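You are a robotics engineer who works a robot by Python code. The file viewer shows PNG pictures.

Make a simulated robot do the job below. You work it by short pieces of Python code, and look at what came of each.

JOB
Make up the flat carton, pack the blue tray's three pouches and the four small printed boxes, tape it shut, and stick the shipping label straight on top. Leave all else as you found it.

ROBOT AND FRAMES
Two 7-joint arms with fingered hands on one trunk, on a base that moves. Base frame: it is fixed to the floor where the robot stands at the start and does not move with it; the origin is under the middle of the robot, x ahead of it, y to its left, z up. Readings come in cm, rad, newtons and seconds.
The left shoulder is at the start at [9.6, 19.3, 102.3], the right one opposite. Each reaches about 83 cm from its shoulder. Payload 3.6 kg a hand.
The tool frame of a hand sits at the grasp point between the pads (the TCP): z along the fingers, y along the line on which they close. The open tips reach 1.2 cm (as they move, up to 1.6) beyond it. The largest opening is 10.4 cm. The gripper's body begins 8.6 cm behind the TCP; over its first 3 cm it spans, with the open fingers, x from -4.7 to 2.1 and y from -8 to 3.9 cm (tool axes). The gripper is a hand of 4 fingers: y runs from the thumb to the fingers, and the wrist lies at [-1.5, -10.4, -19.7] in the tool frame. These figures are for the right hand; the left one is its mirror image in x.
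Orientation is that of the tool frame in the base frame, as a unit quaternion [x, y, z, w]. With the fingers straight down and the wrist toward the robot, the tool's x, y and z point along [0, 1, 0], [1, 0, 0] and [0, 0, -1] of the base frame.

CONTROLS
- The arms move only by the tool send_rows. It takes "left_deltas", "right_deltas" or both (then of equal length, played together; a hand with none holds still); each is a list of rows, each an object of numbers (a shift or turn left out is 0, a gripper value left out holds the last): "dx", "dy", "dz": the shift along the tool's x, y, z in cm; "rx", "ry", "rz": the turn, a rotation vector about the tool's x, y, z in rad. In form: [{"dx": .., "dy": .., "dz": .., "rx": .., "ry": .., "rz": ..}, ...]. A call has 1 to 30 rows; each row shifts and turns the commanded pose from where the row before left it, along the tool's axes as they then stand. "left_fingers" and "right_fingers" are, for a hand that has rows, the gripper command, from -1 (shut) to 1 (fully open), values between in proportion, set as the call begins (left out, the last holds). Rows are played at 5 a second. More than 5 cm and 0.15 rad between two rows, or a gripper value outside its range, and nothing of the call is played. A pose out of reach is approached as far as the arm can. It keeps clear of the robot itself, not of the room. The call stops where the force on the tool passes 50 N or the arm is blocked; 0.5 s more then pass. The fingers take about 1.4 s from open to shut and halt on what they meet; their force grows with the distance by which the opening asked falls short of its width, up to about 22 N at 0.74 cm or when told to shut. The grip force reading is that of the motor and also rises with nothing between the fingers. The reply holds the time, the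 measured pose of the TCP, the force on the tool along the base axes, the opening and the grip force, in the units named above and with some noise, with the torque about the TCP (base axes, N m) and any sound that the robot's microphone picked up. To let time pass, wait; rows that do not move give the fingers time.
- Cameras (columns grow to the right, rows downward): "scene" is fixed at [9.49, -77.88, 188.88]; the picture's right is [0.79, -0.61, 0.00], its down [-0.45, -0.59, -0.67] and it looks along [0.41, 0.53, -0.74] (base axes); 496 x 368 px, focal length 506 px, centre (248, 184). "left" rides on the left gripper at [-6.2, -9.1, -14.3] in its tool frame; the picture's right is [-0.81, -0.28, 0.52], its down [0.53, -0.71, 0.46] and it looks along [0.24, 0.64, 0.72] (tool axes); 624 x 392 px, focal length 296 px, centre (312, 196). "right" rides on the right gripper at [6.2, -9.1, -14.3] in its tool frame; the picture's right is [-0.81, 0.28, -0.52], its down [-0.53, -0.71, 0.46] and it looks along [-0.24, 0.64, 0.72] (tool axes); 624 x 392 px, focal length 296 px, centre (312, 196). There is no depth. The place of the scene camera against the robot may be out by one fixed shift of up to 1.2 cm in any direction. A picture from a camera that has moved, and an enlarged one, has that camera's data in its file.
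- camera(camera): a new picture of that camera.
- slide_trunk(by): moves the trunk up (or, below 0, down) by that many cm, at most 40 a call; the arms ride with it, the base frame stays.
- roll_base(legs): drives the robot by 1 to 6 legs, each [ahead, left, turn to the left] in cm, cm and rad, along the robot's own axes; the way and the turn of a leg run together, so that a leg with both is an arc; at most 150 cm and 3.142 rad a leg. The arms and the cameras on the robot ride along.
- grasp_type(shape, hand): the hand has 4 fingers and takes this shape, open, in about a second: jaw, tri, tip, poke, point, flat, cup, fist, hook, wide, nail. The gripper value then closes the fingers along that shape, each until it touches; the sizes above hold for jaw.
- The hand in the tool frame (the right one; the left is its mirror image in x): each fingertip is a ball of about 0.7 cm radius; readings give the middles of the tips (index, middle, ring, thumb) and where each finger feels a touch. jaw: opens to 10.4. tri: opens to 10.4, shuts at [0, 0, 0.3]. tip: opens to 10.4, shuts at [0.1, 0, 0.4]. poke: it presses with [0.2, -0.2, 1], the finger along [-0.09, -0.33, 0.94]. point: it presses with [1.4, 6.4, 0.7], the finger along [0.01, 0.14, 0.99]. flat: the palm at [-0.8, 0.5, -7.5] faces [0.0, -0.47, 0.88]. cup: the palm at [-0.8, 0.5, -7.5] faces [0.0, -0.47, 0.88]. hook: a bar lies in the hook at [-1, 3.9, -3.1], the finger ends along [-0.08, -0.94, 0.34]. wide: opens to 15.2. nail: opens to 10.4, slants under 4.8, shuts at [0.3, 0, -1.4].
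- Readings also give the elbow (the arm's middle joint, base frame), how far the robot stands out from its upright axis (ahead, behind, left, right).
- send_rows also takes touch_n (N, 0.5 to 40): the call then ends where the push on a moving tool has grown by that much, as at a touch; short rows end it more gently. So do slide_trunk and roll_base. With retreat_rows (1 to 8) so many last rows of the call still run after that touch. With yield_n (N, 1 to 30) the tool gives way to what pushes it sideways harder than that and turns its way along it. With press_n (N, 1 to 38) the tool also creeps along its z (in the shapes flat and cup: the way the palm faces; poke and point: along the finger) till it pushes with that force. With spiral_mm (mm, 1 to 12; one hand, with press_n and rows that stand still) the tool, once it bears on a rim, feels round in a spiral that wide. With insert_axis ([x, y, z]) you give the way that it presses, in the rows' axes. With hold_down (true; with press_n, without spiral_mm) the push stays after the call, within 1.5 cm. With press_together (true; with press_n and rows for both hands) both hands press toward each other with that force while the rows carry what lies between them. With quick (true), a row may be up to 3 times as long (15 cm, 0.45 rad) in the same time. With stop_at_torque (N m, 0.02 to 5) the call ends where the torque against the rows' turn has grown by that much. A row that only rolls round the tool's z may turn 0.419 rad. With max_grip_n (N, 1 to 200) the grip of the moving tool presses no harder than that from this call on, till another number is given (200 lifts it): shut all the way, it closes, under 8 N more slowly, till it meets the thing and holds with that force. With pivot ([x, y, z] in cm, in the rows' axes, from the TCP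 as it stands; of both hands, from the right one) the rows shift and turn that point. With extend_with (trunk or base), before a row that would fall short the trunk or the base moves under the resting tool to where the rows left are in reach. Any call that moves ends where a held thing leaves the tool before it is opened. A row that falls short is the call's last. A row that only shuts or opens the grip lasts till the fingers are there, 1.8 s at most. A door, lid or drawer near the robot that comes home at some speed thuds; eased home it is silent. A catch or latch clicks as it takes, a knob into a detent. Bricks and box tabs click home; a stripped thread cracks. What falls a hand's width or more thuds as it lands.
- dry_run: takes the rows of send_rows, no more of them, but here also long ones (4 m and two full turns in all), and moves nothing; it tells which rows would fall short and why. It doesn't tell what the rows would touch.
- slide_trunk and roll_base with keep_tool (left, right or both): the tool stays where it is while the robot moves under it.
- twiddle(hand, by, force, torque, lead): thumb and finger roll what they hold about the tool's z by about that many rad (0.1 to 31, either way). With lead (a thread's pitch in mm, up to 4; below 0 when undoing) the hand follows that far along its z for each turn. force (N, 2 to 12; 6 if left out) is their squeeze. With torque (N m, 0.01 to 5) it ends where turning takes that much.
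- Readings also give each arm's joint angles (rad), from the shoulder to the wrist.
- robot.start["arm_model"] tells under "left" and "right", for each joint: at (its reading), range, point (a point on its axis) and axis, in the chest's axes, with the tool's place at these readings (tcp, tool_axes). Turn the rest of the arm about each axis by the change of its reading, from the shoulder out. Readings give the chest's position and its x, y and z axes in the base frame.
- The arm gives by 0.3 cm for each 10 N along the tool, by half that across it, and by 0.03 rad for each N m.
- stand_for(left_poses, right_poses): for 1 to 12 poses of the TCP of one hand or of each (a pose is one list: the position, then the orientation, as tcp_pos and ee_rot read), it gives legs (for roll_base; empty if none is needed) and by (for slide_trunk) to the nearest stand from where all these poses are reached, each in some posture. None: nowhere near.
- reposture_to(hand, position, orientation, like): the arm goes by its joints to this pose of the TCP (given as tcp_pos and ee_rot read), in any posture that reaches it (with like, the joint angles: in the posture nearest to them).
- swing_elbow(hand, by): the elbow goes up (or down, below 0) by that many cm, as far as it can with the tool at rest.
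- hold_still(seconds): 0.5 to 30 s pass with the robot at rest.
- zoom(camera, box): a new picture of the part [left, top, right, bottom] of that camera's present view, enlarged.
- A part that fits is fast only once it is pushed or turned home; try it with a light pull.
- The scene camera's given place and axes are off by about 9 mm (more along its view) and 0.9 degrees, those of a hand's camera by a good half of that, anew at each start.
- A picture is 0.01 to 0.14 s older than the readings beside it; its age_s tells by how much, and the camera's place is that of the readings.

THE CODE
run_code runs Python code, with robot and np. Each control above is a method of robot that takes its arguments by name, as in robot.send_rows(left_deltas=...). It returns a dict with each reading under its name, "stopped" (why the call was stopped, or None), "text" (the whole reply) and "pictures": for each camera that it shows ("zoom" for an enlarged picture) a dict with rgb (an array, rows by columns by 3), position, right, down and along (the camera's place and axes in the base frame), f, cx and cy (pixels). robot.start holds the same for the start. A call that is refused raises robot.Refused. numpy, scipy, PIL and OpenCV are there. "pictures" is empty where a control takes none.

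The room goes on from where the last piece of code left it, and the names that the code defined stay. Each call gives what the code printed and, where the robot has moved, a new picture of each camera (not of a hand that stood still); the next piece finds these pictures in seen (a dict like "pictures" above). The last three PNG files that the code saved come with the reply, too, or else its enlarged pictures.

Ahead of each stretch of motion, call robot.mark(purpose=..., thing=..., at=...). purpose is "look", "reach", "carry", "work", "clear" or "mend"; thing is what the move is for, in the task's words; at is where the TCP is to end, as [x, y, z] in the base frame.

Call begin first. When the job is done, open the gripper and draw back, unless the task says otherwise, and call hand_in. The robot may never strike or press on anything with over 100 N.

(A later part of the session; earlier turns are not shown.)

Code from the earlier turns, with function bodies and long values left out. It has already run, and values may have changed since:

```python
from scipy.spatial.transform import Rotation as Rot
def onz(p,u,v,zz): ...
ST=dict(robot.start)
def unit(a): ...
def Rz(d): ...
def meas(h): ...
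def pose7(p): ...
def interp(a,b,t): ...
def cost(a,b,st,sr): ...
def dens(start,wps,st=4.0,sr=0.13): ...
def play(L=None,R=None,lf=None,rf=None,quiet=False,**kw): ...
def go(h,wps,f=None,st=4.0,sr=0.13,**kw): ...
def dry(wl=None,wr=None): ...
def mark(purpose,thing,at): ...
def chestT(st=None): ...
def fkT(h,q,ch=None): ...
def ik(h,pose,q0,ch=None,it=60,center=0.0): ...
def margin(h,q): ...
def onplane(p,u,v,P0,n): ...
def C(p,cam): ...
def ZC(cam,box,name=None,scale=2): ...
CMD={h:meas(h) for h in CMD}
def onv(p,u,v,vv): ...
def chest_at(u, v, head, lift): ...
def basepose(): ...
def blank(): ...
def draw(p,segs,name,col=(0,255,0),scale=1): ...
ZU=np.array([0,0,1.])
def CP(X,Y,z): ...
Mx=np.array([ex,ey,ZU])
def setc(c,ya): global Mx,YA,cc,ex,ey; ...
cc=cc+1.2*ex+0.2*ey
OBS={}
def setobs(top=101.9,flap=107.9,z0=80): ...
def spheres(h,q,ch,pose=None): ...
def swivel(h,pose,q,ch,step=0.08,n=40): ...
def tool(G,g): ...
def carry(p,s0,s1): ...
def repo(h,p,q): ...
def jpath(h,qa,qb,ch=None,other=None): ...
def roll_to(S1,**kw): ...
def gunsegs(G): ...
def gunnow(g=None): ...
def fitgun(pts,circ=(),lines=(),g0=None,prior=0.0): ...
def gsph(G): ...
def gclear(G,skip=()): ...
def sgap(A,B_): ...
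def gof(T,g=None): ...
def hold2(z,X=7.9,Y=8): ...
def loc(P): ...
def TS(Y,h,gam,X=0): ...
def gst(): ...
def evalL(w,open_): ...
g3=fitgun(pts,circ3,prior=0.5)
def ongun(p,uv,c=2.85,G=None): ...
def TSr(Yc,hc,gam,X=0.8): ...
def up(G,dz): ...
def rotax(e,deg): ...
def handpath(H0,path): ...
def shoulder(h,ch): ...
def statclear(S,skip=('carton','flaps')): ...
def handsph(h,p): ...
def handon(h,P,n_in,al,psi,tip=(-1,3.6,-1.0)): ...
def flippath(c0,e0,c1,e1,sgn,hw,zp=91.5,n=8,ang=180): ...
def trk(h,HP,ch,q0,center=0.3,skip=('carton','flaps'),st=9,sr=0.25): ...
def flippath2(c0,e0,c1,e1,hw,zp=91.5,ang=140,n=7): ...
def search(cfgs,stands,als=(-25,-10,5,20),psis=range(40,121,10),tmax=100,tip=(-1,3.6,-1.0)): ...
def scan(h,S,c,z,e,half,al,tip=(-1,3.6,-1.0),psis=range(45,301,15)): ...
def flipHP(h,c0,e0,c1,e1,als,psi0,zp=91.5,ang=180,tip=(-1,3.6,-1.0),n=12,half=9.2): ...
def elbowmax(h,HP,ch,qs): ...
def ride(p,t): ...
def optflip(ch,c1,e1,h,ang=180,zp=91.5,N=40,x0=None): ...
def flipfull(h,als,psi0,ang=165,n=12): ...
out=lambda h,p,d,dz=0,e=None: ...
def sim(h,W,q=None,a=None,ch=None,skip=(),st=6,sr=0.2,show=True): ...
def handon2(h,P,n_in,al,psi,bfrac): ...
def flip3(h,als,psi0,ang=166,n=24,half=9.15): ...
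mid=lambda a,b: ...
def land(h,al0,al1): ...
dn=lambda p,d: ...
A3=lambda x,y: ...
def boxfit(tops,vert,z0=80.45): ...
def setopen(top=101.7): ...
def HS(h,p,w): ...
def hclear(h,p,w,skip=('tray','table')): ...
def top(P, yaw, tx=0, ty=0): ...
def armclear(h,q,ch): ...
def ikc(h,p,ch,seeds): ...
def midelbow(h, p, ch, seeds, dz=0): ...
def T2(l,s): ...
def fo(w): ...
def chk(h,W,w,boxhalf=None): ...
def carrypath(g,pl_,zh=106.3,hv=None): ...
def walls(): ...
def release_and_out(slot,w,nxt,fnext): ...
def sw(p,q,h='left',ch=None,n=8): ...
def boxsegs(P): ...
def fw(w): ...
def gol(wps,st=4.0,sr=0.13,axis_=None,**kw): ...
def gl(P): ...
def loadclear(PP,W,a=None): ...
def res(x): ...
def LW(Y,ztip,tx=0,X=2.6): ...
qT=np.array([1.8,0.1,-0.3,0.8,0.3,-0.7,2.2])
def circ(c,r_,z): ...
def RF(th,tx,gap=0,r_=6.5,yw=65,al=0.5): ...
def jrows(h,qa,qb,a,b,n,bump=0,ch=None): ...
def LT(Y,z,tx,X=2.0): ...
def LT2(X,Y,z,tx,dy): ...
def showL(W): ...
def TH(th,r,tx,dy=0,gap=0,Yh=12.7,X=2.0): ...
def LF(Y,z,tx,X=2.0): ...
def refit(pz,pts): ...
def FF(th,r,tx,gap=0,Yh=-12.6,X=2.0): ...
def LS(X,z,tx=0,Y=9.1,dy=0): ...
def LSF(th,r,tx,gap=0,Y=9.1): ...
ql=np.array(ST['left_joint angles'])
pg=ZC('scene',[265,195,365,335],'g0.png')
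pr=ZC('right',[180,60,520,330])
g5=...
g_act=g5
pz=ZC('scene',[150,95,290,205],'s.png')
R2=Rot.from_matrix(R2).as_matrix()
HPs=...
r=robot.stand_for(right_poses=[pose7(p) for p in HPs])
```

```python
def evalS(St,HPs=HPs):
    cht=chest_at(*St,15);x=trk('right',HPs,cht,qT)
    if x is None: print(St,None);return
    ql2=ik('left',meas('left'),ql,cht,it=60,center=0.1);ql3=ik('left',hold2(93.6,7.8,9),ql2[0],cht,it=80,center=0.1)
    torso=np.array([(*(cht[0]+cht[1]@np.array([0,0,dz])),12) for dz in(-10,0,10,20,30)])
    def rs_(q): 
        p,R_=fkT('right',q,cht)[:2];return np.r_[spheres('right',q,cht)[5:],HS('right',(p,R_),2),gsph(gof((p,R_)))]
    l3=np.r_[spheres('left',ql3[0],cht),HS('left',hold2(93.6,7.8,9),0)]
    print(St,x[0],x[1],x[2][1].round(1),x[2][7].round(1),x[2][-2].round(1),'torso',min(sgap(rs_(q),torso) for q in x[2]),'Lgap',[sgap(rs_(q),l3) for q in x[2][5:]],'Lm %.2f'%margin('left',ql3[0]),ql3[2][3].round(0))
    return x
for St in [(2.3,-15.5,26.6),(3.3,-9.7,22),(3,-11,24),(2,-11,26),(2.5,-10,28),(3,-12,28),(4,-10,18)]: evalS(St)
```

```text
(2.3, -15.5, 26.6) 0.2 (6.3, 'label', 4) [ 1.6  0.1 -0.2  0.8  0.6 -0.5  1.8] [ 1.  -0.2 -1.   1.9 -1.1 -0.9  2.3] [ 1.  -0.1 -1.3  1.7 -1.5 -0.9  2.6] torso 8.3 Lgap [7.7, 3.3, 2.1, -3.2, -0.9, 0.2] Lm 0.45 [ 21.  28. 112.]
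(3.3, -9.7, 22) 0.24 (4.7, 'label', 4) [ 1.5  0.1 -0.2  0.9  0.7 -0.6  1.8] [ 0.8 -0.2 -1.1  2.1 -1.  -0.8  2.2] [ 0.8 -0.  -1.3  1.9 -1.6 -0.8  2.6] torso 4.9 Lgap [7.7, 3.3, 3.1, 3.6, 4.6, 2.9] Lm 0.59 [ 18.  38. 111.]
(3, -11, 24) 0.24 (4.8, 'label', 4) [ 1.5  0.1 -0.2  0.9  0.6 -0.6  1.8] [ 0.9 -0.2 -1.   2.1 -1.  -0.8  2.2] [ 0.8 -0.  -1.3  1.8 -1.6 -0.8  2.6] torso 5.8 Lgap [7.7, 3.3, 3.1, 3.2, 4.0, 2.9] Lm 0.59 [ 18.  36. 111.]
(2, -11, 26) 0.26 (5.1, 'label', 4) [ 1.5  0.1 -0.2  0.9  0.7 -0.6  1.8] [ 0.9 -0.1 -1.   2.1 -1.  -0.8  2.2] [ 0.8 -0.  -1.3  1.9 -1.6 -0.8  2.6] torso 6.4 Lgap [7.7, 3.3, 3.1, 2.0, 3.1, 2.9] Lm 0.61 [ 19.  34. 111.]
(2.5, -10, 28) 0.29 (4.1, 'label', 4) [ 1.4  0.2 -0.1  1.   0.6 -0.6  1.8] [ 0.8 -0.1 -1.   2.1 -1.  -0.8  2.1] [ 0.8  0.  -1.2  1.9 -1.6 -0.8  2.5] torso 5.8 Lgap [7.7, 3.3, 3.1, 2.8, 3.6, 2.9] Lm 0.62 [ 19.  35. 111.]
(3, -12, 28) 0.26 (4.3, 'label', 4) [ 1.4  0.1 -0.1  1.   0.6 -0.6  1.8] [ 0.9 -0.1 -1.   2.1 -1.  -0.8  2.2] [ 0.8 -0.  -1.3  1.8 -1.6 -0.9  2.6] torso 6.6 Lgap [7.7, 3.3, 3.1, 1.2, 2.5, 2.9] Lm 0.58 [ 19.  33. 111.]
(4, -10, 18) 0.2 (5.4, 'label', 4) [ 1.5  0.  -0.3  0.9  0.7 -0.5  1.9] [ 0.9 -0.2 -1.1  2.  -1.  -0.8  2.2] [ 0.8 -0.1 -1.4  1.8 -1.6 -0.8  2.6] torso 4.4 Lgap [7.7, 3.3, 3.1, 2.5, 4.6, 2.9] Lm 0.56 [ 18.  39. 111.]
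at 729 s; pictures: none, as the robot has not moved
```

```python
St=(2.2,-10.8,24.0);cht=chest_at(*St,15);ch=chestT();S0_=basepose()
G_=gunnow()
UP1=(CMD['right'][0]+6*ZU,CMD['right'][1])
UP2=tool((G_[0]+np.array([-2,-3,19]),G_[1]),g_act)
qu=sim('right',[UP1,UP2]);print('gun',gclear(gof(UP2)))
for t in np.linspace(0,1,5):
    Sx=np.array(S0_)*(1-t)+np.array(St)*t;p=carry(UP2,S0_,Sx);qlx=ik('left',meas('left'),ql,chest_at(*Sx,15),it=60,center=0.1)[0]
    lx=np.r_[spheres('left',qlx,chest_at(*Sx,15)),HS('left',meas('left'),6)]
    print(p[0].round(0),gof(p)[0].round(0),gclear(gof(p)),hclear('right',p,2,skip=()),sgap(gsph(gof(p)),lx))
PRE=TS(-17,3,106)
qp,e,_=ik('right',PRE,qT,cht,it=80,center=0.3);print(qp.round(2),e,_[3])
for t in np.linspace(0,1,11):
    qq=qu+(qp-qu)*t;p=fkT('right',qq,cht)[:2];print(p[0].round(0),gof(p)[0].round(0),gclear(gof(p)),armclear('right',qq,cht),sgap(gsph(gof(p)),lx))
print(jpath('right',qu,qp,cht))
```

```text
r [ 1.9  0.6 -1.7  0.9 -1.3  1.7  1.2] e0.00 m0.33 (12.0, 'table', 12) elb [ 48. -40. 112.] 
  r [ 2.2  0.7 -1.8  1.2 -1.1  1.8  1.3] e0.00 m0.19 (14.9, 'card', 10) elb [ 46. -45. 120.] 
gun (11.7, 'card')
[ 65. -34.  97.] [ 78. -13. 103.] (11.7, 'card') (16.7, 'printer', 7) 29.4
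[ 64. -30.  97.] [ 75.  -8. 103.] (11.0, 'printer') (13.7, 'printer', 6) 25.0
[ 63. -26.  97.] [ 73.  -3. 103.] (9.8, 'carton') (10.7, 'printer', 6) 20.3
[ 62. -21.  97.] [ 70.   2. 103.] (7.2, 'carton') (8.5, 'printer', 6) 15.5
[ 61. -17.  97.] [ 66.   7. 103.] (6.6, 'carton') (8.0, 'printer', 6) 10.6
[ 1.67  0.15 -0.26  0.9   0.64 -0.6   1.86] 8.660158157881826e-05 [ 45.44 -16.9  107.3 ]
[ 61. -17.  97.] [ 66.   8. 102.] (5.7, 'carton') (20.2, 'card') 10.3
[61. -5. 99.] [ 69.  15. 112.] (10.9, 'carton') (21.3, 'card') 6.5
[ 61.   5. 104.] [ 72.  18. 123.] (11.7, 'carton') (22.5, 'card') 8.2
[ 61.  13. 112.] [ 77.  17. 131.] (17.2, 'carton') (23.5, 'card') 10.2
[ 63.  17. 120.] [ 83.  13. 135.] (25.0, 'carton') (23.1, 'label') 10.7
[ 66.  18. 128.] [ 88.   8. 134.] (26.8, 'card') (21.7, 'label') 14.4
[ 71.  17. 132.] [ 92.   4. 128.] (20.8, 'card') (20.2, 'label') 20.7
[ 76.  15. 133.] [ 93.   2. 119.] (11.5, 'card') (18.7, 'label') 26.5
[ 81.  12. 131.] [ 90.   3. 109.] (1.3, 'card') (17.3, 'label') 30.5
[ 84.  12. 125.] [ 83.   6. 100.] (1.6, 'card') (15.8, 'label') 29.3
[ 84.  12. 119.] [73. 10. 96.] (3.5, 'card') (14.3, 'label') 19.4
(np.float64(21.2), 0, (11.9, 'card', 12), 99)
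at 729 s; pictures: none, as the robot has not moved
```

```python
sc_=C(dict(robot.camera(camera='scene')['pictures']['scene']),'scene')
b_=onz(sc_,383.5,241,80.2);print(b_, onv(sc_,454,149,b_[1]) if 'onv' in globals() else '')
ct_=onplane(sc_,454,149,b_,np.array([0,1.,0]));print(ct_)
nC=unit(np.cross(ct_-b_,[0,1.,0]));print(nC, onplane(sc_,352,58,b_,nC))
def cardgap(S):
    d=unit(ct_-b_);L=np.linalg.norm(ct_-b_);P=S[:,:3]-b_
    s=np.clip(P@d,0,L);v=np.clip(P[:,1],0,42);return round(float((np.linalg.norm(P-s[:,None]*d-v[:,None]*np.array([0,1.,0]),axis=1)-S[:,3]).min()),1)
del OBS['card']
for nm,M_ in [('pre',TS(-17,3,106)),('m1',TS(-15,5,98)),('m2',TS(-14,6,92,-3)),('m3',TS(-16,4,100,-4))]:
    qp,e,_=ik('right',M_,qT,cht,it=80,center=0.3);o=[]
    for t in np.linspace(0,1,21):
        qq=qu+(qp-qu)*t;p=fkT('right',qq,cht)[:2];S=np.r_[gsph(gof(p)),HS('right',p,2)];o.append((cardgap(S),gclear(gof(p))[0],sgap(S,lx),p[0][2]))
    o=np.array(o);print(nm,qp.round(2),o.min(0),o.max(0)[3],jpath('right',qu,qp,cht)[:2])
```

```text
[ 90.11 -22.08  80.2 ] [103.94 -22.08 107.19]
[103.94 -22.08 107.19]
[-0.89  0.    0.46] [104.3   18.16 107.91]
pre [ 1.67  0.15 -0.26  0.9   0.64 -0.6   1.86] [11.1   3.5   6.5  96.65] 133.3590213724649 (np.float64(21.2), 0)
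m1 [ 1.56  0.13 -0.26  1.21  0.43 -0.68  1.97] [16.    3.9   4.7  96.65] 132.95870665203523 (np.float64(20.6), 0)
m2 [ 1.46  0.18 -0.25  1.48  0.37 -0.76  1.99] [19.3   4.6   2.4  96.57] 132.4422283510997 (np.float64(21.5), 0)
m3 [ 1.5   0.21 -0.22  1.29  0.54 -0.72  1.93] [15.    3.5   5.1  96.65] 132.29062229072247 (np.float64(22.3), 0)
at 729 s; pictures: none, as the robot has not moved
```

```python
PRE=TS(-17,5,106);qp=ik('right',PRE,qT,cht,it=80,center=0.3)[0]
qm=qu+(qp-qu)*0.12;UP3=fkT('right',qm,ch)[:2]
print(UP3[0],gof(UP3)[0],jpath('right',qm,qp,cht)[:2])
UPm=(UP1[0]+np.array([-0.5,1,6]),interp(UP1,UP3,0.25)[1])
Wl_=[UP1,UPm,UP3];a=CMD['right']
for w in Wl_:
    print(min(gclear(gof(p)) for p in dens(a,[w],2,0.1)[1:]),min(hclear('right',p,2,skip=()) for p in dens(a,[w],2,0.1)));a=w
qm2=sim('right',Wl_)
for t in np.linspace(0,1,5):
    Sx=np.array(S0_)*(1-t)+np.array(St)*t;p=carry(UP3,S0_,Sx);qlx=ik('left',meas('left'),ql,chest_at(*Sx,15),it=60,center=0.1)[0]
    lx=np.r_[spheres('left',qlx,chest_at(*Sx,15)),HS('left',meas('left'),6)]
    print(p[0].round(0),gof(p)[0].round(0),gclear(gof(p)),hclear('right',p,2,skip=()),sgap(gsph(gof(p)),lx))
dry(None,Wl_);blank()
```

```text
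[ 69.21 -20.95 100.63] [ 83.54  -6.24 115.72] (np.float64(19.9), 0)
(2.5, 'printer') (3.0, 'table', 7)
(4.2, 'printer') (6.1, 'table', 6)
(11.0, 'printer') (11.0, 'table', 6)
  r [ 1.9  0.6 -1.7  0.9 -1.3  1.7  1.2] e0.00 m0.33 (12.0, 'table', 12) elb [ 48. -40. 112.] 
  r [ 2.   0.7 -1.7  1.1 -1.1  1.7  1.3] e0.00 m0.34 (14.2, 'printer', 12) elb [ 47. -43. 116.] 
  r [ 2.1  0.7 -1.5  1.1 -0.9  1.6  1.4] e0.00 m0.38 (17.7, 'printer', 12) elb [ 47. -43. 118.] 
[ 69. -21. 101.] [ 84.  -6. 116.] (17.2, 'printer') (14.0, 'printer', 0) 27.2
[ 68. -17. 101.] [ 81.  -1. 116.] (15.2, 'printer') (12.6, 'printer', 0) 22.5
[ 66. -12. 101.] [ 77.   5. 116.] (14.2, 'printer') (12.5, 'printer', 0) 17.5
[ 63.  -8. 101.] [ 73.  10. 116.] (13.7, 'carton') (10.1, 'carton', 6) 12.4
[ 61.  -3. 101.] [ 69.  16. 116.] (12.8, 'carton') (8.1, 'carton', 6) 7.4
every row is in reach
right fingertips at the last pose, as now bent (base frame): [[63.0, -31.6, 103.4], [64.7, -31.3, 103.9], [66.2, -30.8, 104.7], [57.3, -30.8, 103.5]]
at 729 s; pictures: scene, x.png
```

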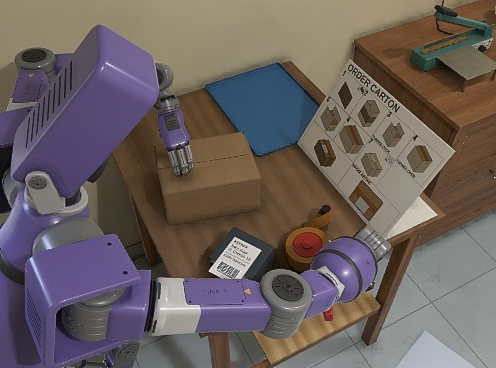

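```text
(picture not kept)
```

```python
mark('carry','tape gun',PRE[0])
r=go('right',Wl_,st=3.0,sr=0.1)
print(ST['right_fingertips'])
if not r['stopped'] and ST['right_grasp_force']>15:
    r=roll_to(St,keep_tool='left')
pz=ZC('scene',[150,95,290,205],'s.png')
```

```text
t 731.7 stopped: None
  right p [ 69.17 -21.13 100.78] err [-0.03 -0.18  0.15] 1.0deg F [-0.67  0.39 -4.4 ] M [-0.4   0.17 -0.01] gap 1.54 grip 21.8 
      q [ 2.    0.66 -1.33  1.13 -1.07  1.64  1.43] elbow [ 47.5  -41.88 116.22]
  > left_still pressing with: 16
  > left_touch: [-, [0.78, 3.74, 1.22], -, [-0.47, -4.19, 1.2]]
  > right_touch: [[0.32, -0.05, -3.79], [-0.84, -0.05, -3.72], [-2.52, -0.2, -4.33], [2.97, 0.07, -6.47]]
  > right joints allow a turn about the tool's z of: [1.222, -4.712]
  > stops so far: 1
[[0.71, 0.79, -3.83], [-1.05, -0.23, -3.32], [-2.6, -0.35, -3.96], [5.14, 4.81, -4.23]]
t 735.7 stopped: None
  left p [49.67 17.23 94.19] err [ 0.26 -0.08 -0.01] 0.7deg F [-4.23  1.01 16.  ] M [ 0.01  0.07 -0.01] gap 6.0 grip 0.1 
      q [ 1.96  0.45 -1.5   1.1   2.12 -1.48 -1.48] elbow [ 23.11  31.34 114.29]
  right p [ 60.8   -3.47 100.77] err [-8.41 17.48  0.14] 19.4deg F [-0.76 -0.33 -3.7 ] M [-0.41  0.04 -0.01] gap 0.96 grip 21.7 
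      q [ 2.    0.67 -1.32  1.14 -1.06  1.63  1.42] elbow [ 47.34 -30.64 116.1 ]
  > left_still pressing with: 16
  > left_touch: [[-1.01, 3.95, 1.17], [0.72, 3.68, 1.17], -, [-0.35, -4.16, 1.21]]
  > right_touch: [[0.25, 0.04, -4.48], [-0.88, -0.41, -3.95], [-2.47, -0.55, -4.52], [2.87, -0.03, -6.51]]
  > stops so far: 1
base [  2.3 -11.   24.2]
at 736 s; pictures: scene, right, s.png
```

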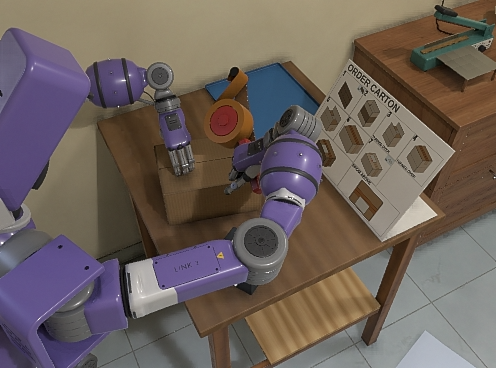

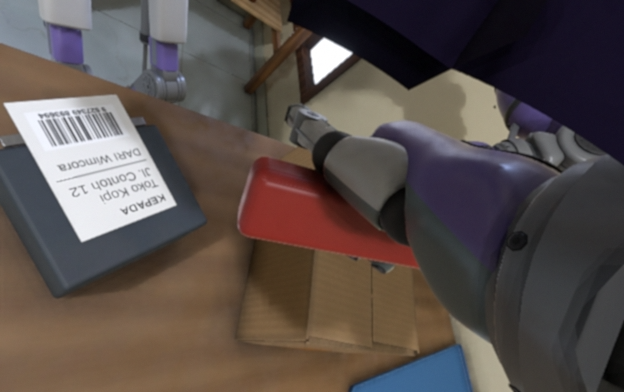

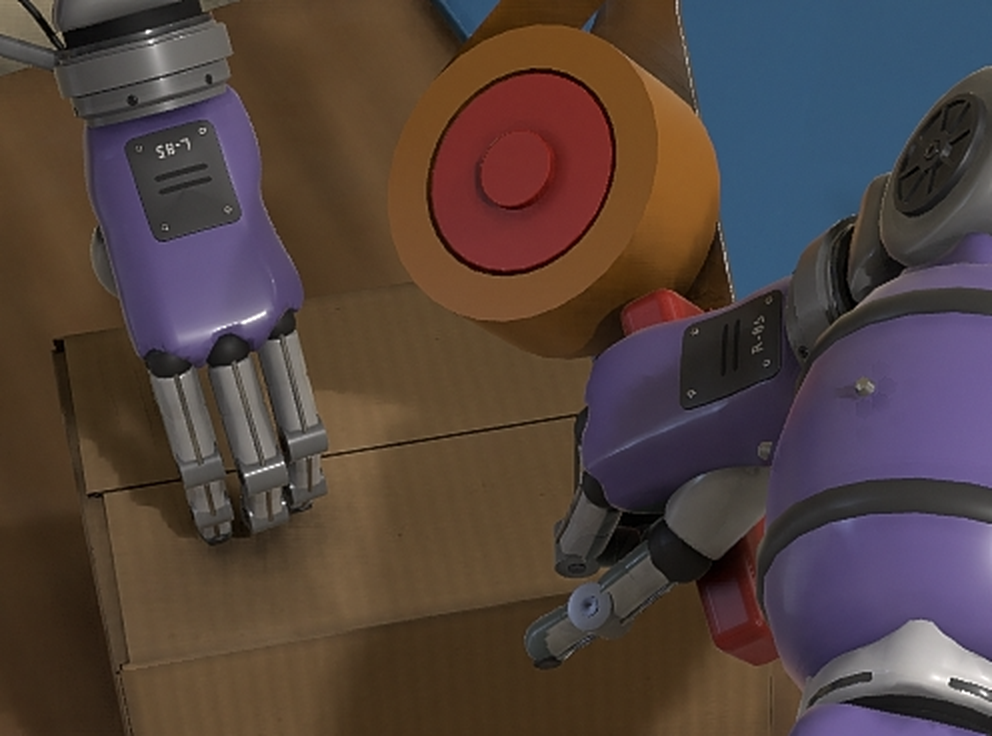

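```python
print(ST['right_fingertips'])
pg=ZC('scene',[170,55,300,205],'g0.png');draw(pg,gunsegs(gunnow()),'g.png')
pr=ZC('right',[180,60,520,330]);draw(pr,gunsegs(gunnow()),'r.png')
```

```text
[[0.66, 0.69, -4.3], [-0.94, -0.51, -3.65], [-2.59, -0.74, -4.11], [5.14, 4.81, -4.23]]
at 736 s; pictures: g0.png, g.png, r.png
```

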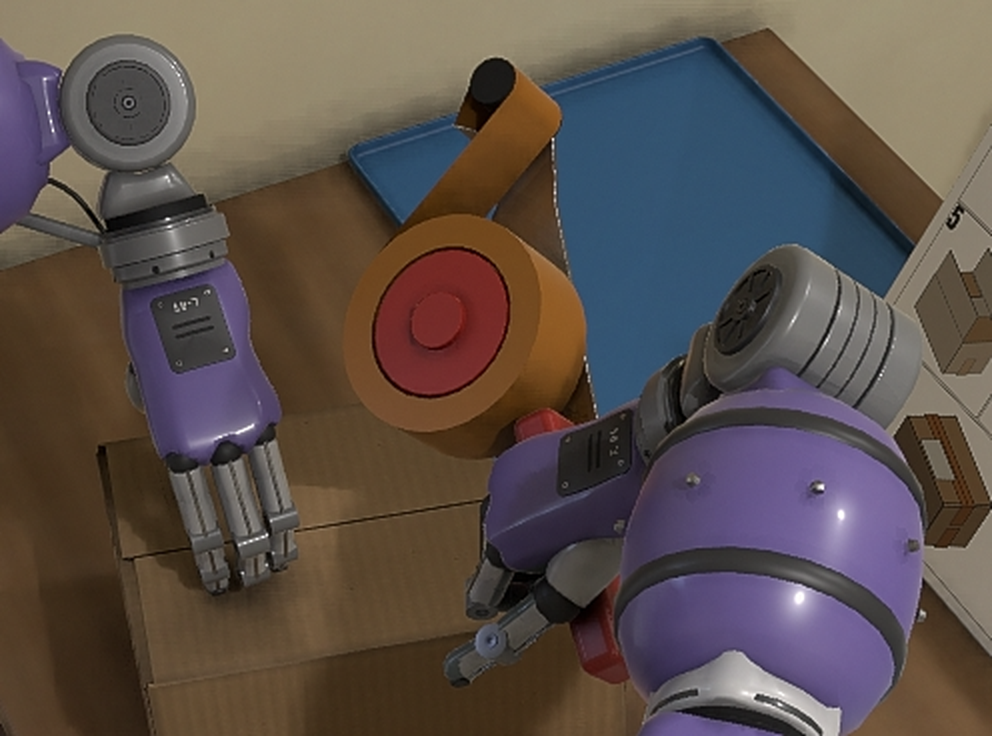

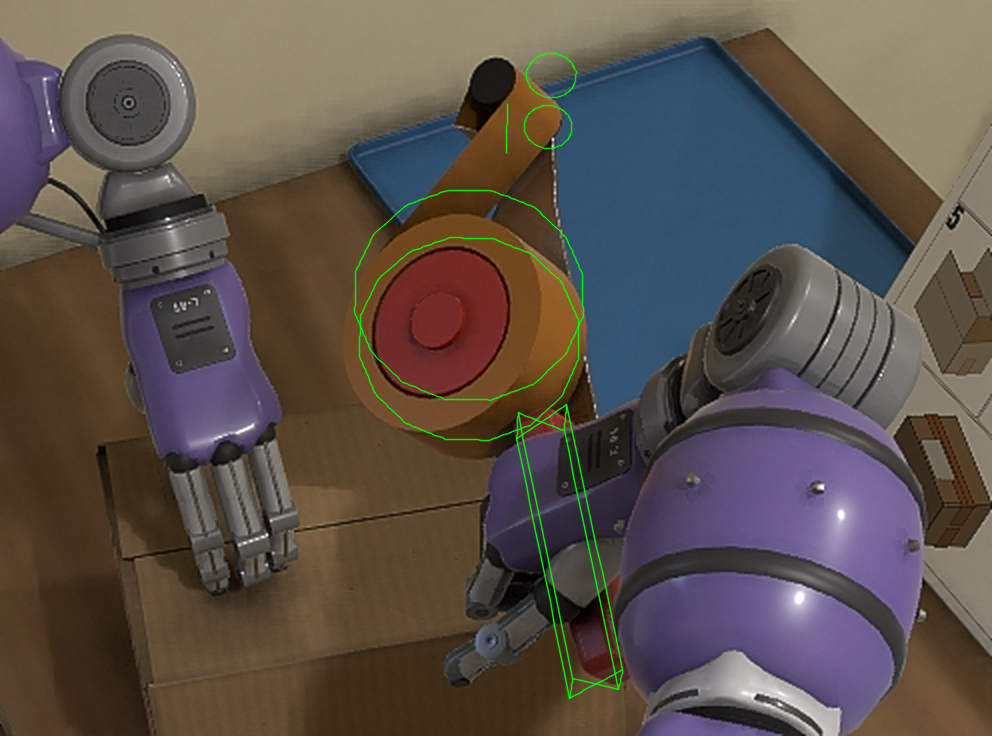

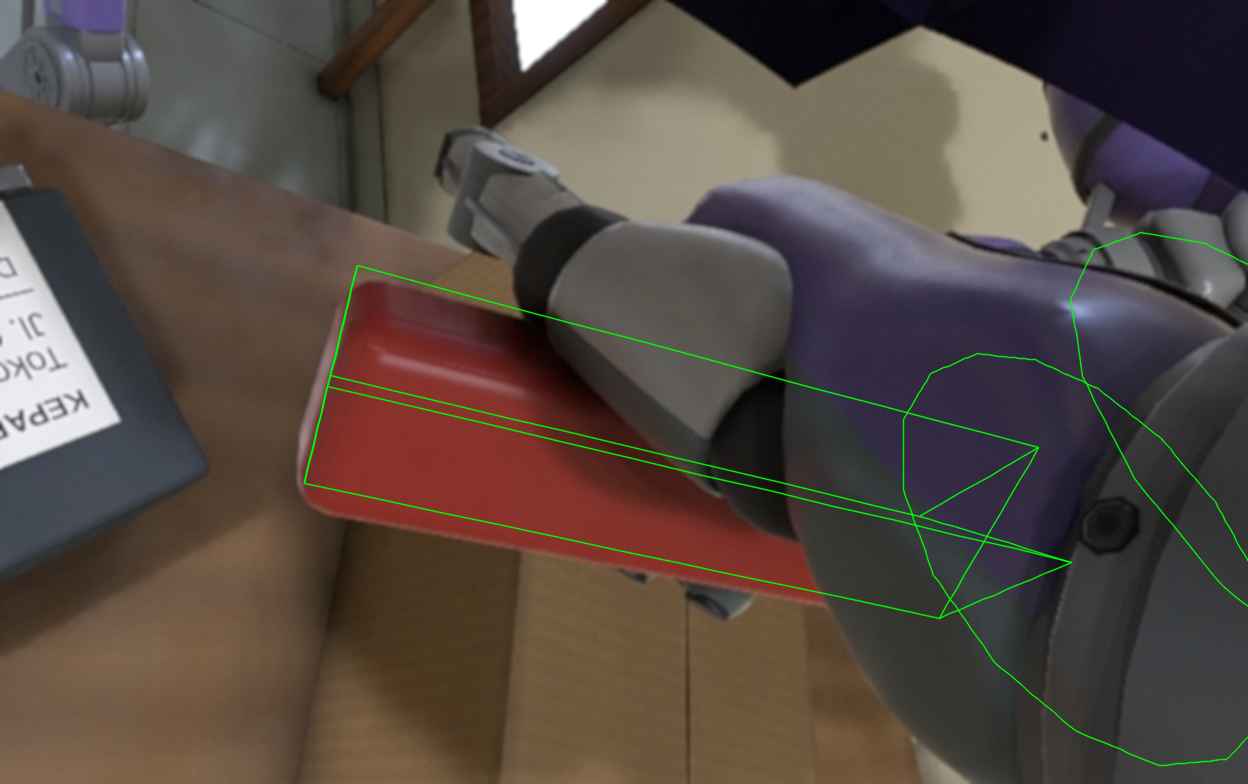

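```python
g6=fitgun([(pg,(492,81),(0,0,-2.55)),(pg,(441,321),(10.5,5.95,-2.55)),(pg,(602,672),(29.2,3.6,0))],
  circ=[(pg,[(345,345),(455,214),(541,300),(415,431),(375,262),(490,400),(520,238),(362,400)],(10.5,5.95,-2.55,5.4)),(pg,[(585,340),(480,458),(560,405),(570,285)],(10.5,5.95,2.55,5.4))],
  lines=[(pr,[(330,514),(820,604)],((16.4,2.6,1.5),(29.4,2.6,1.5)))],g0=g5)
print(g6[0],np.degrees(Rot.from_matrix(g6[1]).as_euler('ZXY')));g_act=g6
draw(pg,gunsegs(gunnow()),'g.png');draw(pr,gunsegs(gunnow()),'r.png')
# handle section in the tool frame
for g in (g3,g5,g6):
    print([ (g[1].T@(np.array([22,b,c])-g[0])).round(1).tolist() for b in(2.55,4.65) for c in(-1.55,1.55)])
print(ST['right_touch'])
```

```text
shift [-0.29 -0.06  0.48] rot [28.8  4.  -3.9] res [ 0.05  0.05 -0.12 -0.03  0.   -0.07  0.15  0.06  0.09  0.1   0.22  0.11  0.12  0.05  0.12  0.04  0.25  0.14  0.02 -0.08 -0.   -0.    0.  ]
[24.71  5.82  4.04] [ 17.91 -23.96  17.05]
[[-1.2, -0.5, -6.6], [-1.8, 0.2, -3.6], [-0.8, 1.5, -6.9], [-1.4, 2.2, -4.0]]
[[-1.4, -0.7, -6.9], [-2.1, -0.5, -3.9], [-0.9, 1.3, -6.9], [-1.6, 1.6, -3.9]]
[[-1.7, 0.2, -6.8], [-2.5, -1.1, -4.1], [-1.3, 2.0, -5.9], [-2.1, 0.8, -3.1]]
[[0.25, 0.04, -4.48], [-0.88, -0.41, -3.95], [-2.47, -0.55, -4.52], [2.87, -0.03, -6.51]]
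at 736 s; pictures: g.png, r.png
```

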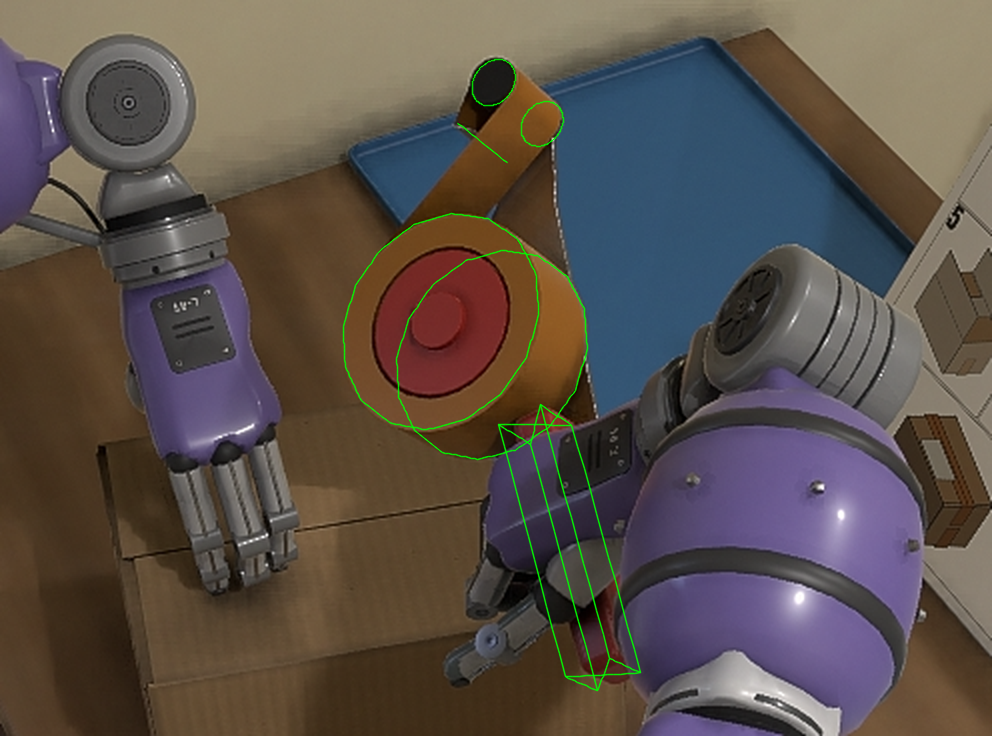

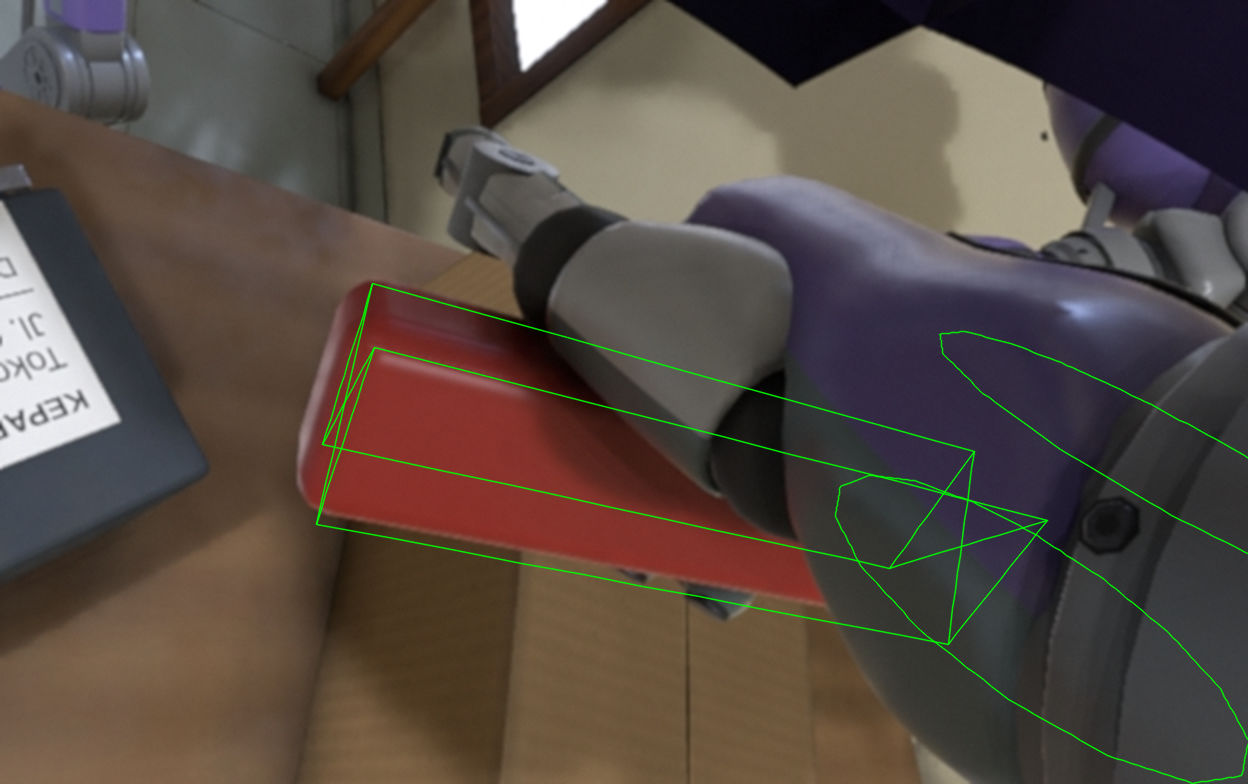

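```python
def tg(g): return [(g[0]+g[1]@np.array(t)).round(2).tolist() for t in list(ST['right_touch'])+[[-0.8,0.5,-7.5]] if not isinstance(t,str) and t is not None]
print(tg(g6))
G6=gunnow(g6);vd=unit(G6[0]+G6[1]@np.array([12,4,0])-pg['position']);print(G6[1].T@vd)
for s in(-1,-1.5,-2,1,1.5):
    G=(G6[0]+s*vd,G6[1]);T=meas('right');g=(G[1].T@(T[0]-G[0]),G[1].T@T[1]);print(s,tg(g))
```

```text
[[24.22, 3.84, 0.05], [23.36, 3.49, 0.99], [21.81, 2.82, 0.98], [26.4, 3.32, -2.4], [22.62, 2.66, -2.5]]
[-0.46  0.33  0.83]
-1 [[23.77, 4.17, 0.87], [22.91, 3.82, 1.82], [21.35, 3.15, 1.81], [25.94, 3.65, -1.57], [22.16, 2.99, -1.67]]
-1.5 [[23.54, 4.34, 1.29], [22.68, 3.98, 2.23], [21.12, 3.31, 2.22], [25.71, 3.82, -1.16], [21.93, 3.16, -1.26]]
-2 [[23.31, 4.5, 1.7], [22.45, 4.15, 2.65], [20.89, 3.48, 2.63], [25.48, 3.98, -0.75], [21.7, 3.32, -0.85]]
1 [[24.68, 3.51, -0.78], [23.82, 3.16, 0.17], [22.26, 2.48, 0.15], [26.85, 2.99, -3.23], [23.07, 2.33, -3.32]]
1.5 [[24.9, 3.34, -1.19], [24.05, 2.99, -0.24], [22.49, 2.32, -0.26], [27.08, 2.82, -3.64], [23.3, 2.16, -3.74]]
at 736 s; pictures: none, as the robot has not moved
```

```python
G=(G6[0]-0.9*vd-0.25*G6[1][:,1],G6[1]);T=meas('right');g6=(G[1].T@(T[0]-G[0]),G[1].T@T[1]);g_act=g6;print(g6[0])
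def mkHP(): return [TS(-15.5,-2,112),TS(-14.2,-5.2,113),TS(-14.2,0.5,110),TS(-12,1.2,106),TS(-6,1.2,93),TS(0,1.2,80),TS(6,1.2,67),TS(12.8,1.2,54),TS(15.1,0,42),TS(14.2,-5,38),TS(13.3,-5,52)]
HPs=mkHP();Sn=tuple(np.round(basepose(),1))
x=evalS(Sn,HPs)
ch=chestT()
if x:
    for p,q in zip(HPs,x[2]): print(q.round(2),loc(fkT('right',q,ch)[2][5]),fkT('right',q,ch)[2][3].round(0),hclear('right',p,2,skip=()),armclear('right',q,ch))
for St in [(0,-15,26),(-2,-14,26),(2,-18,30),(-2,-10,24),(0,-12,32)]: evalS(St,HPs)
```

```text
[24.3   6.37  4.79]
(np.float64(2.3), np.float64(-11.0), np.float64(24.2)) 0.11 (8.3, 'label', 4) [ 1.6 -0.2  0.1  0.8 -0.5 -0.8  2.4] [ 1.1 -0.3 -1.2  1.7 -1.5 -1.4  2.7] [ 1.1 -0.3 -1.5  1.4 -1.8 -1.5  2.9] torso 9.3 Lgap [7.7, 3.3, 3.1, 0.1, 3.2, 2.9] Lm 0.60 [ 19.  35. 111.]
[ 1.72 -0.14  0.07  0.7  -0.44 -0.78  2.41] [ -8.35 -12.68 117.13] [ 42. -10. 110.] (17.6, 'carton', 16) (16.0, 'carton')
[ 1.64 -0.16  0.1   0.76 -0.48 -0.76  2.41] [ -8.33 -11.84 113.97] [ 41.  -9. 107.] (14.2, 'carton', 16) (13.4, 'carton')
[ 1.68 -0.17  0.06  0.87 -0.46 -0.87  2.37] [ -8.34 -10.48 119.51] [ 42.  -9. 108.] (19.3, 'carton', 14) (16.0, 'label')
[ 1.58 -0.18 -0.06  1.09 -0.46 -0.97  2.39] [ -8.31  -6.51 119.88] [ 40.  -9. 105.] (19.0, 'carton', 14) (13.3, 'label')
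[ 1.35 -0.18 -0.36  1.51 -0.64 -1.1   2.49] [ -8.24   4.99 118.  ] [37. -9. 99.] (19.1, 'carton', 14) (9.0, 'label')
[ 1.21 -0.2  -0.64  1.72 -0.92 -1.18  2.56] [ -8.17  15.93 114.92] [ 33. -10.  96.] (16.3, 'carton', 17) (8.7, 'label')
[ 1.13 -0.22 -0.93  1.78 -1.22 -1.27  2.62] [ -8.09  26.06 110.81] [ 31. -10.  94.] (16.4, 'carton', 17) (10.0, 'label')
[ 1.1  -0.28 -1.24  1.7  -1.49 -1.39  2.66] [ -8.02  35.97 105.87] [28. -8. 94.] (19.2, 'carton', 14) (11.2, 'table')
[ 1.08 -0.29 -1.42  1.56 -1.68 -1.44  2.72] [-7.98 40.08 99.62] [27. -8. 93.] (19.7, 'carton', 14) (11.5, 'table')
[ 1.05 -0.25 -1.5   1.4  -1.77 -1.51  2.87] [-7.96 39.53 92.87] [ 27. -10.  92.] (16.0, 'carton', 14) (10.9, 'table')
[ 1.03 -0.23 -1.32  1.58 -1.61 -1.43  2.83] [-8.   36.82 98.86] [ 27. -10.  92.] (14.3, 'carton', 14) (10.5, 'table')
(0, -15, 26) None
(-2, -14, 26) None
(2, -18, 30) 0.01 (9.0, 'label', 4) [ 1.8 -0.1  0.2  0.4 -0.8 -0.6  2.7] [ 1.2 -0.3 -1.2  1.4 -1.4 -1.5  2.8] [ 1.2 -0.4 -1.4  1.1 -1.7 -1.6  3. ] torso 11.9 Lgap [6.7, -1.6, -5.3, -4.7, -2.6, -4.2] Lm 0.00 [ 21.  24. 112.]
(-2, -10, 24) None
(0, -12, 32) 0.15 (9.6, 'table', 4) [ 1.6 -0.1  0.3  0.8 -0.5 -0.7  2.3] [ 1.1 -0.2 -1.1  1.8 -1.5 -1.4  2.6] [ 1.1 -0.1 -1.4  1.5 -1.8 -1.5  2.9] torso 11.6 Lgap [7.7, 3.3, -1.2, -2.4, -1.0, -0.1] Lm 0.32 [ 23.  24. 113.]
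at 736 s; pictures: none, as the robot has not moved
```

```python
for St in [(5,-7,24),(4,-6,28),(6,-5,22),(5,-9,30),(7,-8,26),(3,-4,24)]: evalS(St,HPs)
for i in(1,5,8,9):
    print(i,[(round(float(fkT('right',q,ch)[2][3][2])),q[[1,6]].round(2).tolist()) for q in swivel('right',HPs[i],x[2][i],ch,step=0.15,n=4)])
qn=np.array(ST['right_joint angles']);ql=np.array(ST['left_joint angles']);lx=np.r_[spheres('left',ql,ch),HS('left',meas('left'),6)]
PRE=TS(-16.5,3.5,106);qp=ik('right',PRE,x[2][2],ch,it=80,center=0.3)[0];print(qp.round(2),jpath('right',qn,qp,ch)[:2])
for t in np.linspace(0,1,11):
    qq=qn+(qp-qn)*t;p=fkT('right',qq,ch)[:2];G=gof(p);S=np.r_[gsph(G),HS('right',p,2)];print(p[0].round(0),G[0].round(0),gclear(G),cardgap(S),sgap(S,lx),'grav',(G[1].T@-ZU).round(1))
```

```text
(5, -7, 24) 0.17 (6.4, 'label', 4) [ 1.5 -0.1  0.   1.1 -0.3 -0.9  2.3] [ 1.  -0.2 -1.3  1.9 -1.6 -1.4  2.6] [ 1.  -0.2 -1.5  1.6 -1.8 -1.5  2.8] torso 6.5 Lgap [7.7, 3.3, 3.1, 1.7, 4.6, 2.9] Lm 0.61 [ 18.  41. 111.]
(4, -6, 28) 0.25 (6.8, 'table', 4) [ 1.4 -0.1  0.1  1.2 -0.3 -1.   2.2] [ 1.  -0.2 -1.2  2.  -1.6 -1.4  2.5] [ 1.  -0.1 -1.5  1.7 -1.8 -1.5  2.7] torso 7.0 Lgap [7.7, 3.3, 3.1, 2.4, 4.6, 2.9] Lm 0.64 [ 18.  40. 110.]
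(6, -5, 22) 0.18 (5.8, 'printer', 4) [ 1.4 -0.1 -0.   1.2 -0.3 -1.   2.3] [ 0.9 -0.2 -1.3  1.9 -1.6 -1.4  2.5] [ 0.9 -0.2 -1.6  1.6 -1.9 -1.5  2.8] torso 5.0 Lgap [7.7, 3.3, 3.1, 1.8, 4.6, 2.9] Lm 0.62 [ 18.  44. 111.]
(5, -9, 30) 0.2 (6.2, 'printer', 4) [ 1.4 -0.1  0.1  1.2 -0.4 -1.   2.3] [ 1.  -0.2 -1.2  1.9 -1.6 -1.4  2.5] [ 1.  -0.2 -1.5  1.6 -1.8 -1.5  2.8] torso 7.9 Lgap [7.7, 3.3, 3.1, 0.7, 4.6, 2.9] Lm 0.62 [ 18.  37. 110.]
(7, -8, 26) 0.14 (5.0, 'printer', 4) [ 1.4 -0.1  0.   1.3 -0.3 -1.   2.3] [ 1.  -0.3 -1.3  1.9 -1.6 -1.4  2.5] [ 0.9 -0.2 -1.5  1.6 -1.9 -1.5  2.7] torso 6.1 Lgap [7.7, 3.3, 3.1, 1.0, 4.6, 2.9] Lm 0.60 [ 18.  41. 111.]
(3, -4, 24) 0.24 (7.4, 'table', 4) [ 1.5 -0.1  0.1  1.1 -0.3 -0.9  2.2] [ 0.9 -0.1 -1.2  2.  -1.6 -1.3  2.5] [ 1.  -0.1 -1.5  1.7 -1.8 -1.5  2.8] torso 6.4 Lgap [7.7, 3.3, 3.1, 3.6, 4.6, 2.9] Lm 0.64 [ 18.  43. 110.]
1 [(108, [-0.16, 2.43]), (108, [-0.21, 2.36]), (108, [-0.26, 2.29]), (109, [-0.31, 2.22]), (110, [-0.35, 2.16]), (108, [-0.11, 2.51]), (108, [-0.06, 2.58]), (108, [-0.01, 2.66]), (108, [0.04, 2.74])]
5 [(96, [-0.2, 2.58]), (95, [-0.35, 2.46]), (98, [-0.07, 2.7]), (100, [0.04, 2.83]), (104, [0.12, 2.96])]
8 [(93, [-0.29, 2.74]), (91, [-0.32, 2.77]), (90, [-0.36, 2.82]), (95, [-0.28, 2.73]), (98, [-0.28, 2.75]), (101, [-0.3, 2.79])]
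9 [(92, [-0.26, 2.89]), (94, [-0.26, 2.88]), (96, [-0.27, 2.88]), (99, [-0.3, 2.91]), (91, [-0.27, 2.93]), (90, [-0.3, 2.98])]
[ 1.77 -0.16  0.05  0.76 -0.48 -0.81  2.38] (np.float64(24.2), 0)
[ 61.  -3. 101.] [ 68.  16. 116.] (11.7, 'carton') 33.0 6.1 grav [0.4 0.5 0.8]
[ 62.   6. 106.] [ 72.  18. 126.] (14.2, 'carton') 34.2 8.0 grav [0.6 0.3 0.7]
[ 63.  13. 113.] [ 77.  16. 135.] (19.3, 'carton') 35.6 10.2 grav [0.7 0.1 0.7]
[ 65.  17. 121.] [ 82.  13. 140.] (26.2, 'carton') 36.6 11.1 grav [ 0.7 -0.3  0.7]
[ 67.  19. 129.] [ 86.   7. 141.] (33.3, 'carton') 36.0 14.9 grav [ 0.5 -0.6  0.6]
[ 71.  18. 135.] [ 90.   2. 138.] (39.4, 'carton') 31.5 20.4 grav [ 0.2 -0.8  0.5]
[ 75.  16. 138.] [ 93.  -1. 131.] (42.2, 'carton') 24.2 22.2 grav [-0.1 -0.9  0.5]
[ 80.  14. 138.] [ 92.  -1. 121.] (36.5, 'carton') 16.3 23.0 grav [-0.5 -0.8  0.3]
[ 84.  12. 134.] [ 89.   1. 111.] (26.6, 'carton') 13.3 21.6 grav [-0.8 -0.5  0.2]
[ 87.  11. 127.] [ 82.   5. 102.] (15.3, 'carton') 12.4 19.8 grav [-1.  -0.1  0.1]
[ 87.  12. 118.] [73. 10. 96.] (3.5, 'carton') 13.4 17.7 grav [-1.   0.3  0. ]
at 736 s; pictures: none, as the robot has not moved
```

```python
PRE=TS(-16.5,5,104);qp=ik('right',PRE,qp,ch,it=80,center=0.3)[0]
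qm=qn+(qp-qn)*0.4;Pm_=fkT('right',qm,ch)[:2];print(jpath('right',qn,qm,ch)[:2],jpath('right',qm,qp,ch)[:2])
Wm=jrows('right',qn,qm,CMD['right'],Pm_,14);print(max(cost(a,b,5,0.15) for a,b in zip([CMD['right']]+Wm[:-1],Wm)))
d=dry(None,Wm)
if 'every row' in d['text']:
    r=play(R=Wm);print(ST['right_fingertips'])
blank()
```

```text
(np.float64(4.8), 0) (np.float64(14.0), 0)
0.7421629621976114
every row is in reach
right fingertips at the last pose, as now bent (base frame): [[66.5, 5.0, 131.0], [68.5, 4.6, 130.1], [69.8, 3.6, 130.5], [61.9, 7.9, 133.5]]
t 739.2 stopped: None
  right p [ 66.26  19.77 128.86] err [-0.17  0.3  -0.21] 0.8deg F [-0.23  0.16 -3.7 ] M [ 0.28  0.36 -0.03] gap 0.81 grip 22.2 
      q [ 1.92  0.35 -0.84  1.01 -0.73  0.61  1.75] elbow [ 47.38 -21.31 114.59]
  > left_still pressing with: 16
  > left_touch: [[-0.97, 3.9, 1.14], [0.92, 3.57, 1.2], -, [-0.43, -4.28, 1.1]]
  > right_touch: [[0.3, 0.17, -5.09], [-0.88, -0.48, -3.99], [-2.55, -0.82, -4.56], [2.82, -0.09, -6.58]]
  > right joints allow a turn about the tool's z of: [3.142, -0.524]
  > stops so far: 1
[[0.81, 0.9, -4.82], [-0.99, -0.79, -3.67], [-2.61, -0.89, -4.31], [5.14, 4.81, -4.23]]
at 739 s; pictures: scene, right, x.png
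```

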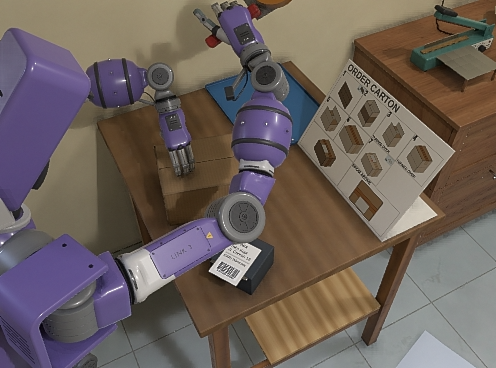

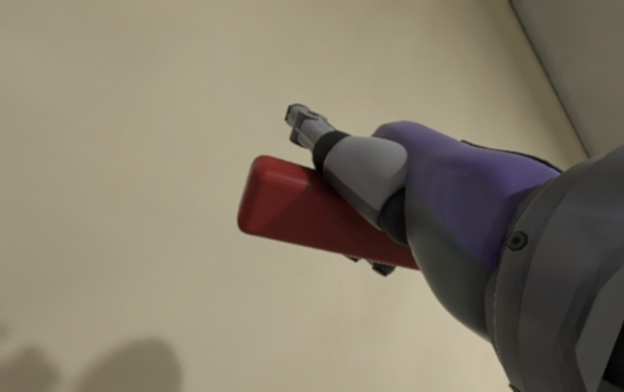

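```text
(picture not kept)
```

```python
r=repo('right',PRE,qp);print(ST['right_fingertips'])
pg=ZC('scene',[205,60,335,190],'g0.png');draw(pg,gunsegs(gunnow()),'g.png')
pr=ZC('right',[180,60,520,330]);draw(pr,gunsegs(gunnow()),'r.png');gst()
```

```text
Traceback (most recent call last):
  File "code392", line 1, in <module>
    r=repo('right',PRE,qp);print(ST['right_fingertips'])
  File "code129", line 6, in repo
    p7=pose7(p);r=upd(robot.reposture_to(hand=h,position=p7[:3],orientation=p7[3:],like=[float(x) for x in q]));CMD[h]=p;rep(r,[h]);return r
                      ~~~~~~~~~~~~~~~~~~^^^^^^^^^^^^^^^^^^^^^^^^^^^^^^^^^^^^^^^^^^^^^^^^^^^^^^^^^^^^^^^^^^^^^^
Refused: it found no way there; nothing moved
at 739 s; pictures: scene
```

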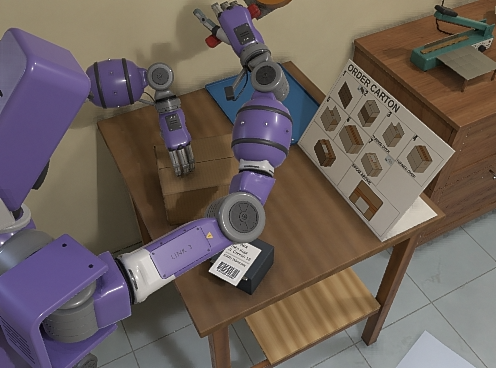

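```python
qn=np.array(ST['right_joint angles']);print(qn,qp.round(2))
Wm=jrows('right',qn,qp,CMD['right'],PRE,18);print(max(cost(a,b,5,0.15) for a,b in zip([CMD['right']]+Wm[:-1],Wm)))
d=dry(None,Wm+HPs);print([k for k in d if k not in('pictures',)])
blank()
```

```text
[ 1.92  0.35 -0.84  1.01 -0.73  0.61  1.75] [ 1.77 -0.16  0.02  0.81 -0.48 -0.84  2.37]
0.9592510717049983
every row is in reach
right fingertips at the last pose, as now bent (base frame): [[36.9, 15.4, 110.0], [37.6, 17.4, 108.4], [37.9, 17.3, 106.7], [37.4, 12.7, 115.1]]
['stopped', 'text', 'every row is in reach', 'right fingertips at the last pose, as now bent (base frame)']
at 739 s; pictures: scene, x.png
```

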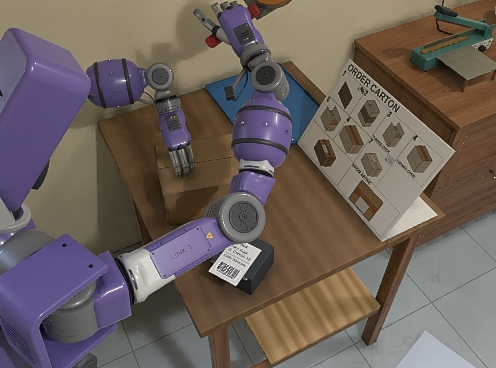

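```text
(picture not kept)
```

```python
Wm=jrows('right',qn,qp,CMD['right'],PRE,24)
r=play(R=Wm);print(ST['right_fingertips'])
pg=ZC('scene',[205,60,335,190],'g0.png');draw(pg,gunsegs(gunnow()),'g.png')
pr=ZC('right',[180,60,520,330]);draw(pr,gunsegs(gunnow()),'r.png');gst()
```

```text
t 744.7 stopped: None
  right p [ 85.83  11.96 119.88] err [-0.03  0.12 -0.06] 0.7deg F [-0.81 -0.03 -4.3 ] M [ 0.14 -0.22  0.  ] gap 0.61 grip 22.4 
      q [ 1.78 -0.03 -0.31  0.81 -0.29 -0.88  2.56] elbow [ 44.01 -11.5  111.25]
  > left_still pressing with: 16
  > left_touch: [[-1.02, 3.98, 1.25], [0.71, 3.58, 1.15], -, [-0.42, -4.27, 1.13]]
  > right_touch: [[0.32, 0.52, -5.87], [-1.01, -0.63, -4.14], [-2.48, -0.85, -4.76], [2.75, -0.05, -6.5]]
  > right joints allow a turn about the tool's z of: [0.873, -1.047]
  > stops so far: 1
[[0.84, 0.99, -5.31], [-1.09, -0.79, -3.62], [-2.58, -0.97, -4.4], [5.14, 4.81, -4.23]]
roller [  0.18 -16.66   4.81] gam 103.4 F [-0.25  0.77 -4.3 ] M [-0.18 -0.19  0.  ] | left F [-0.4  1.4 17.3]
at 745 s; pictures: scene, right, g0.png, g.png, r.png
```

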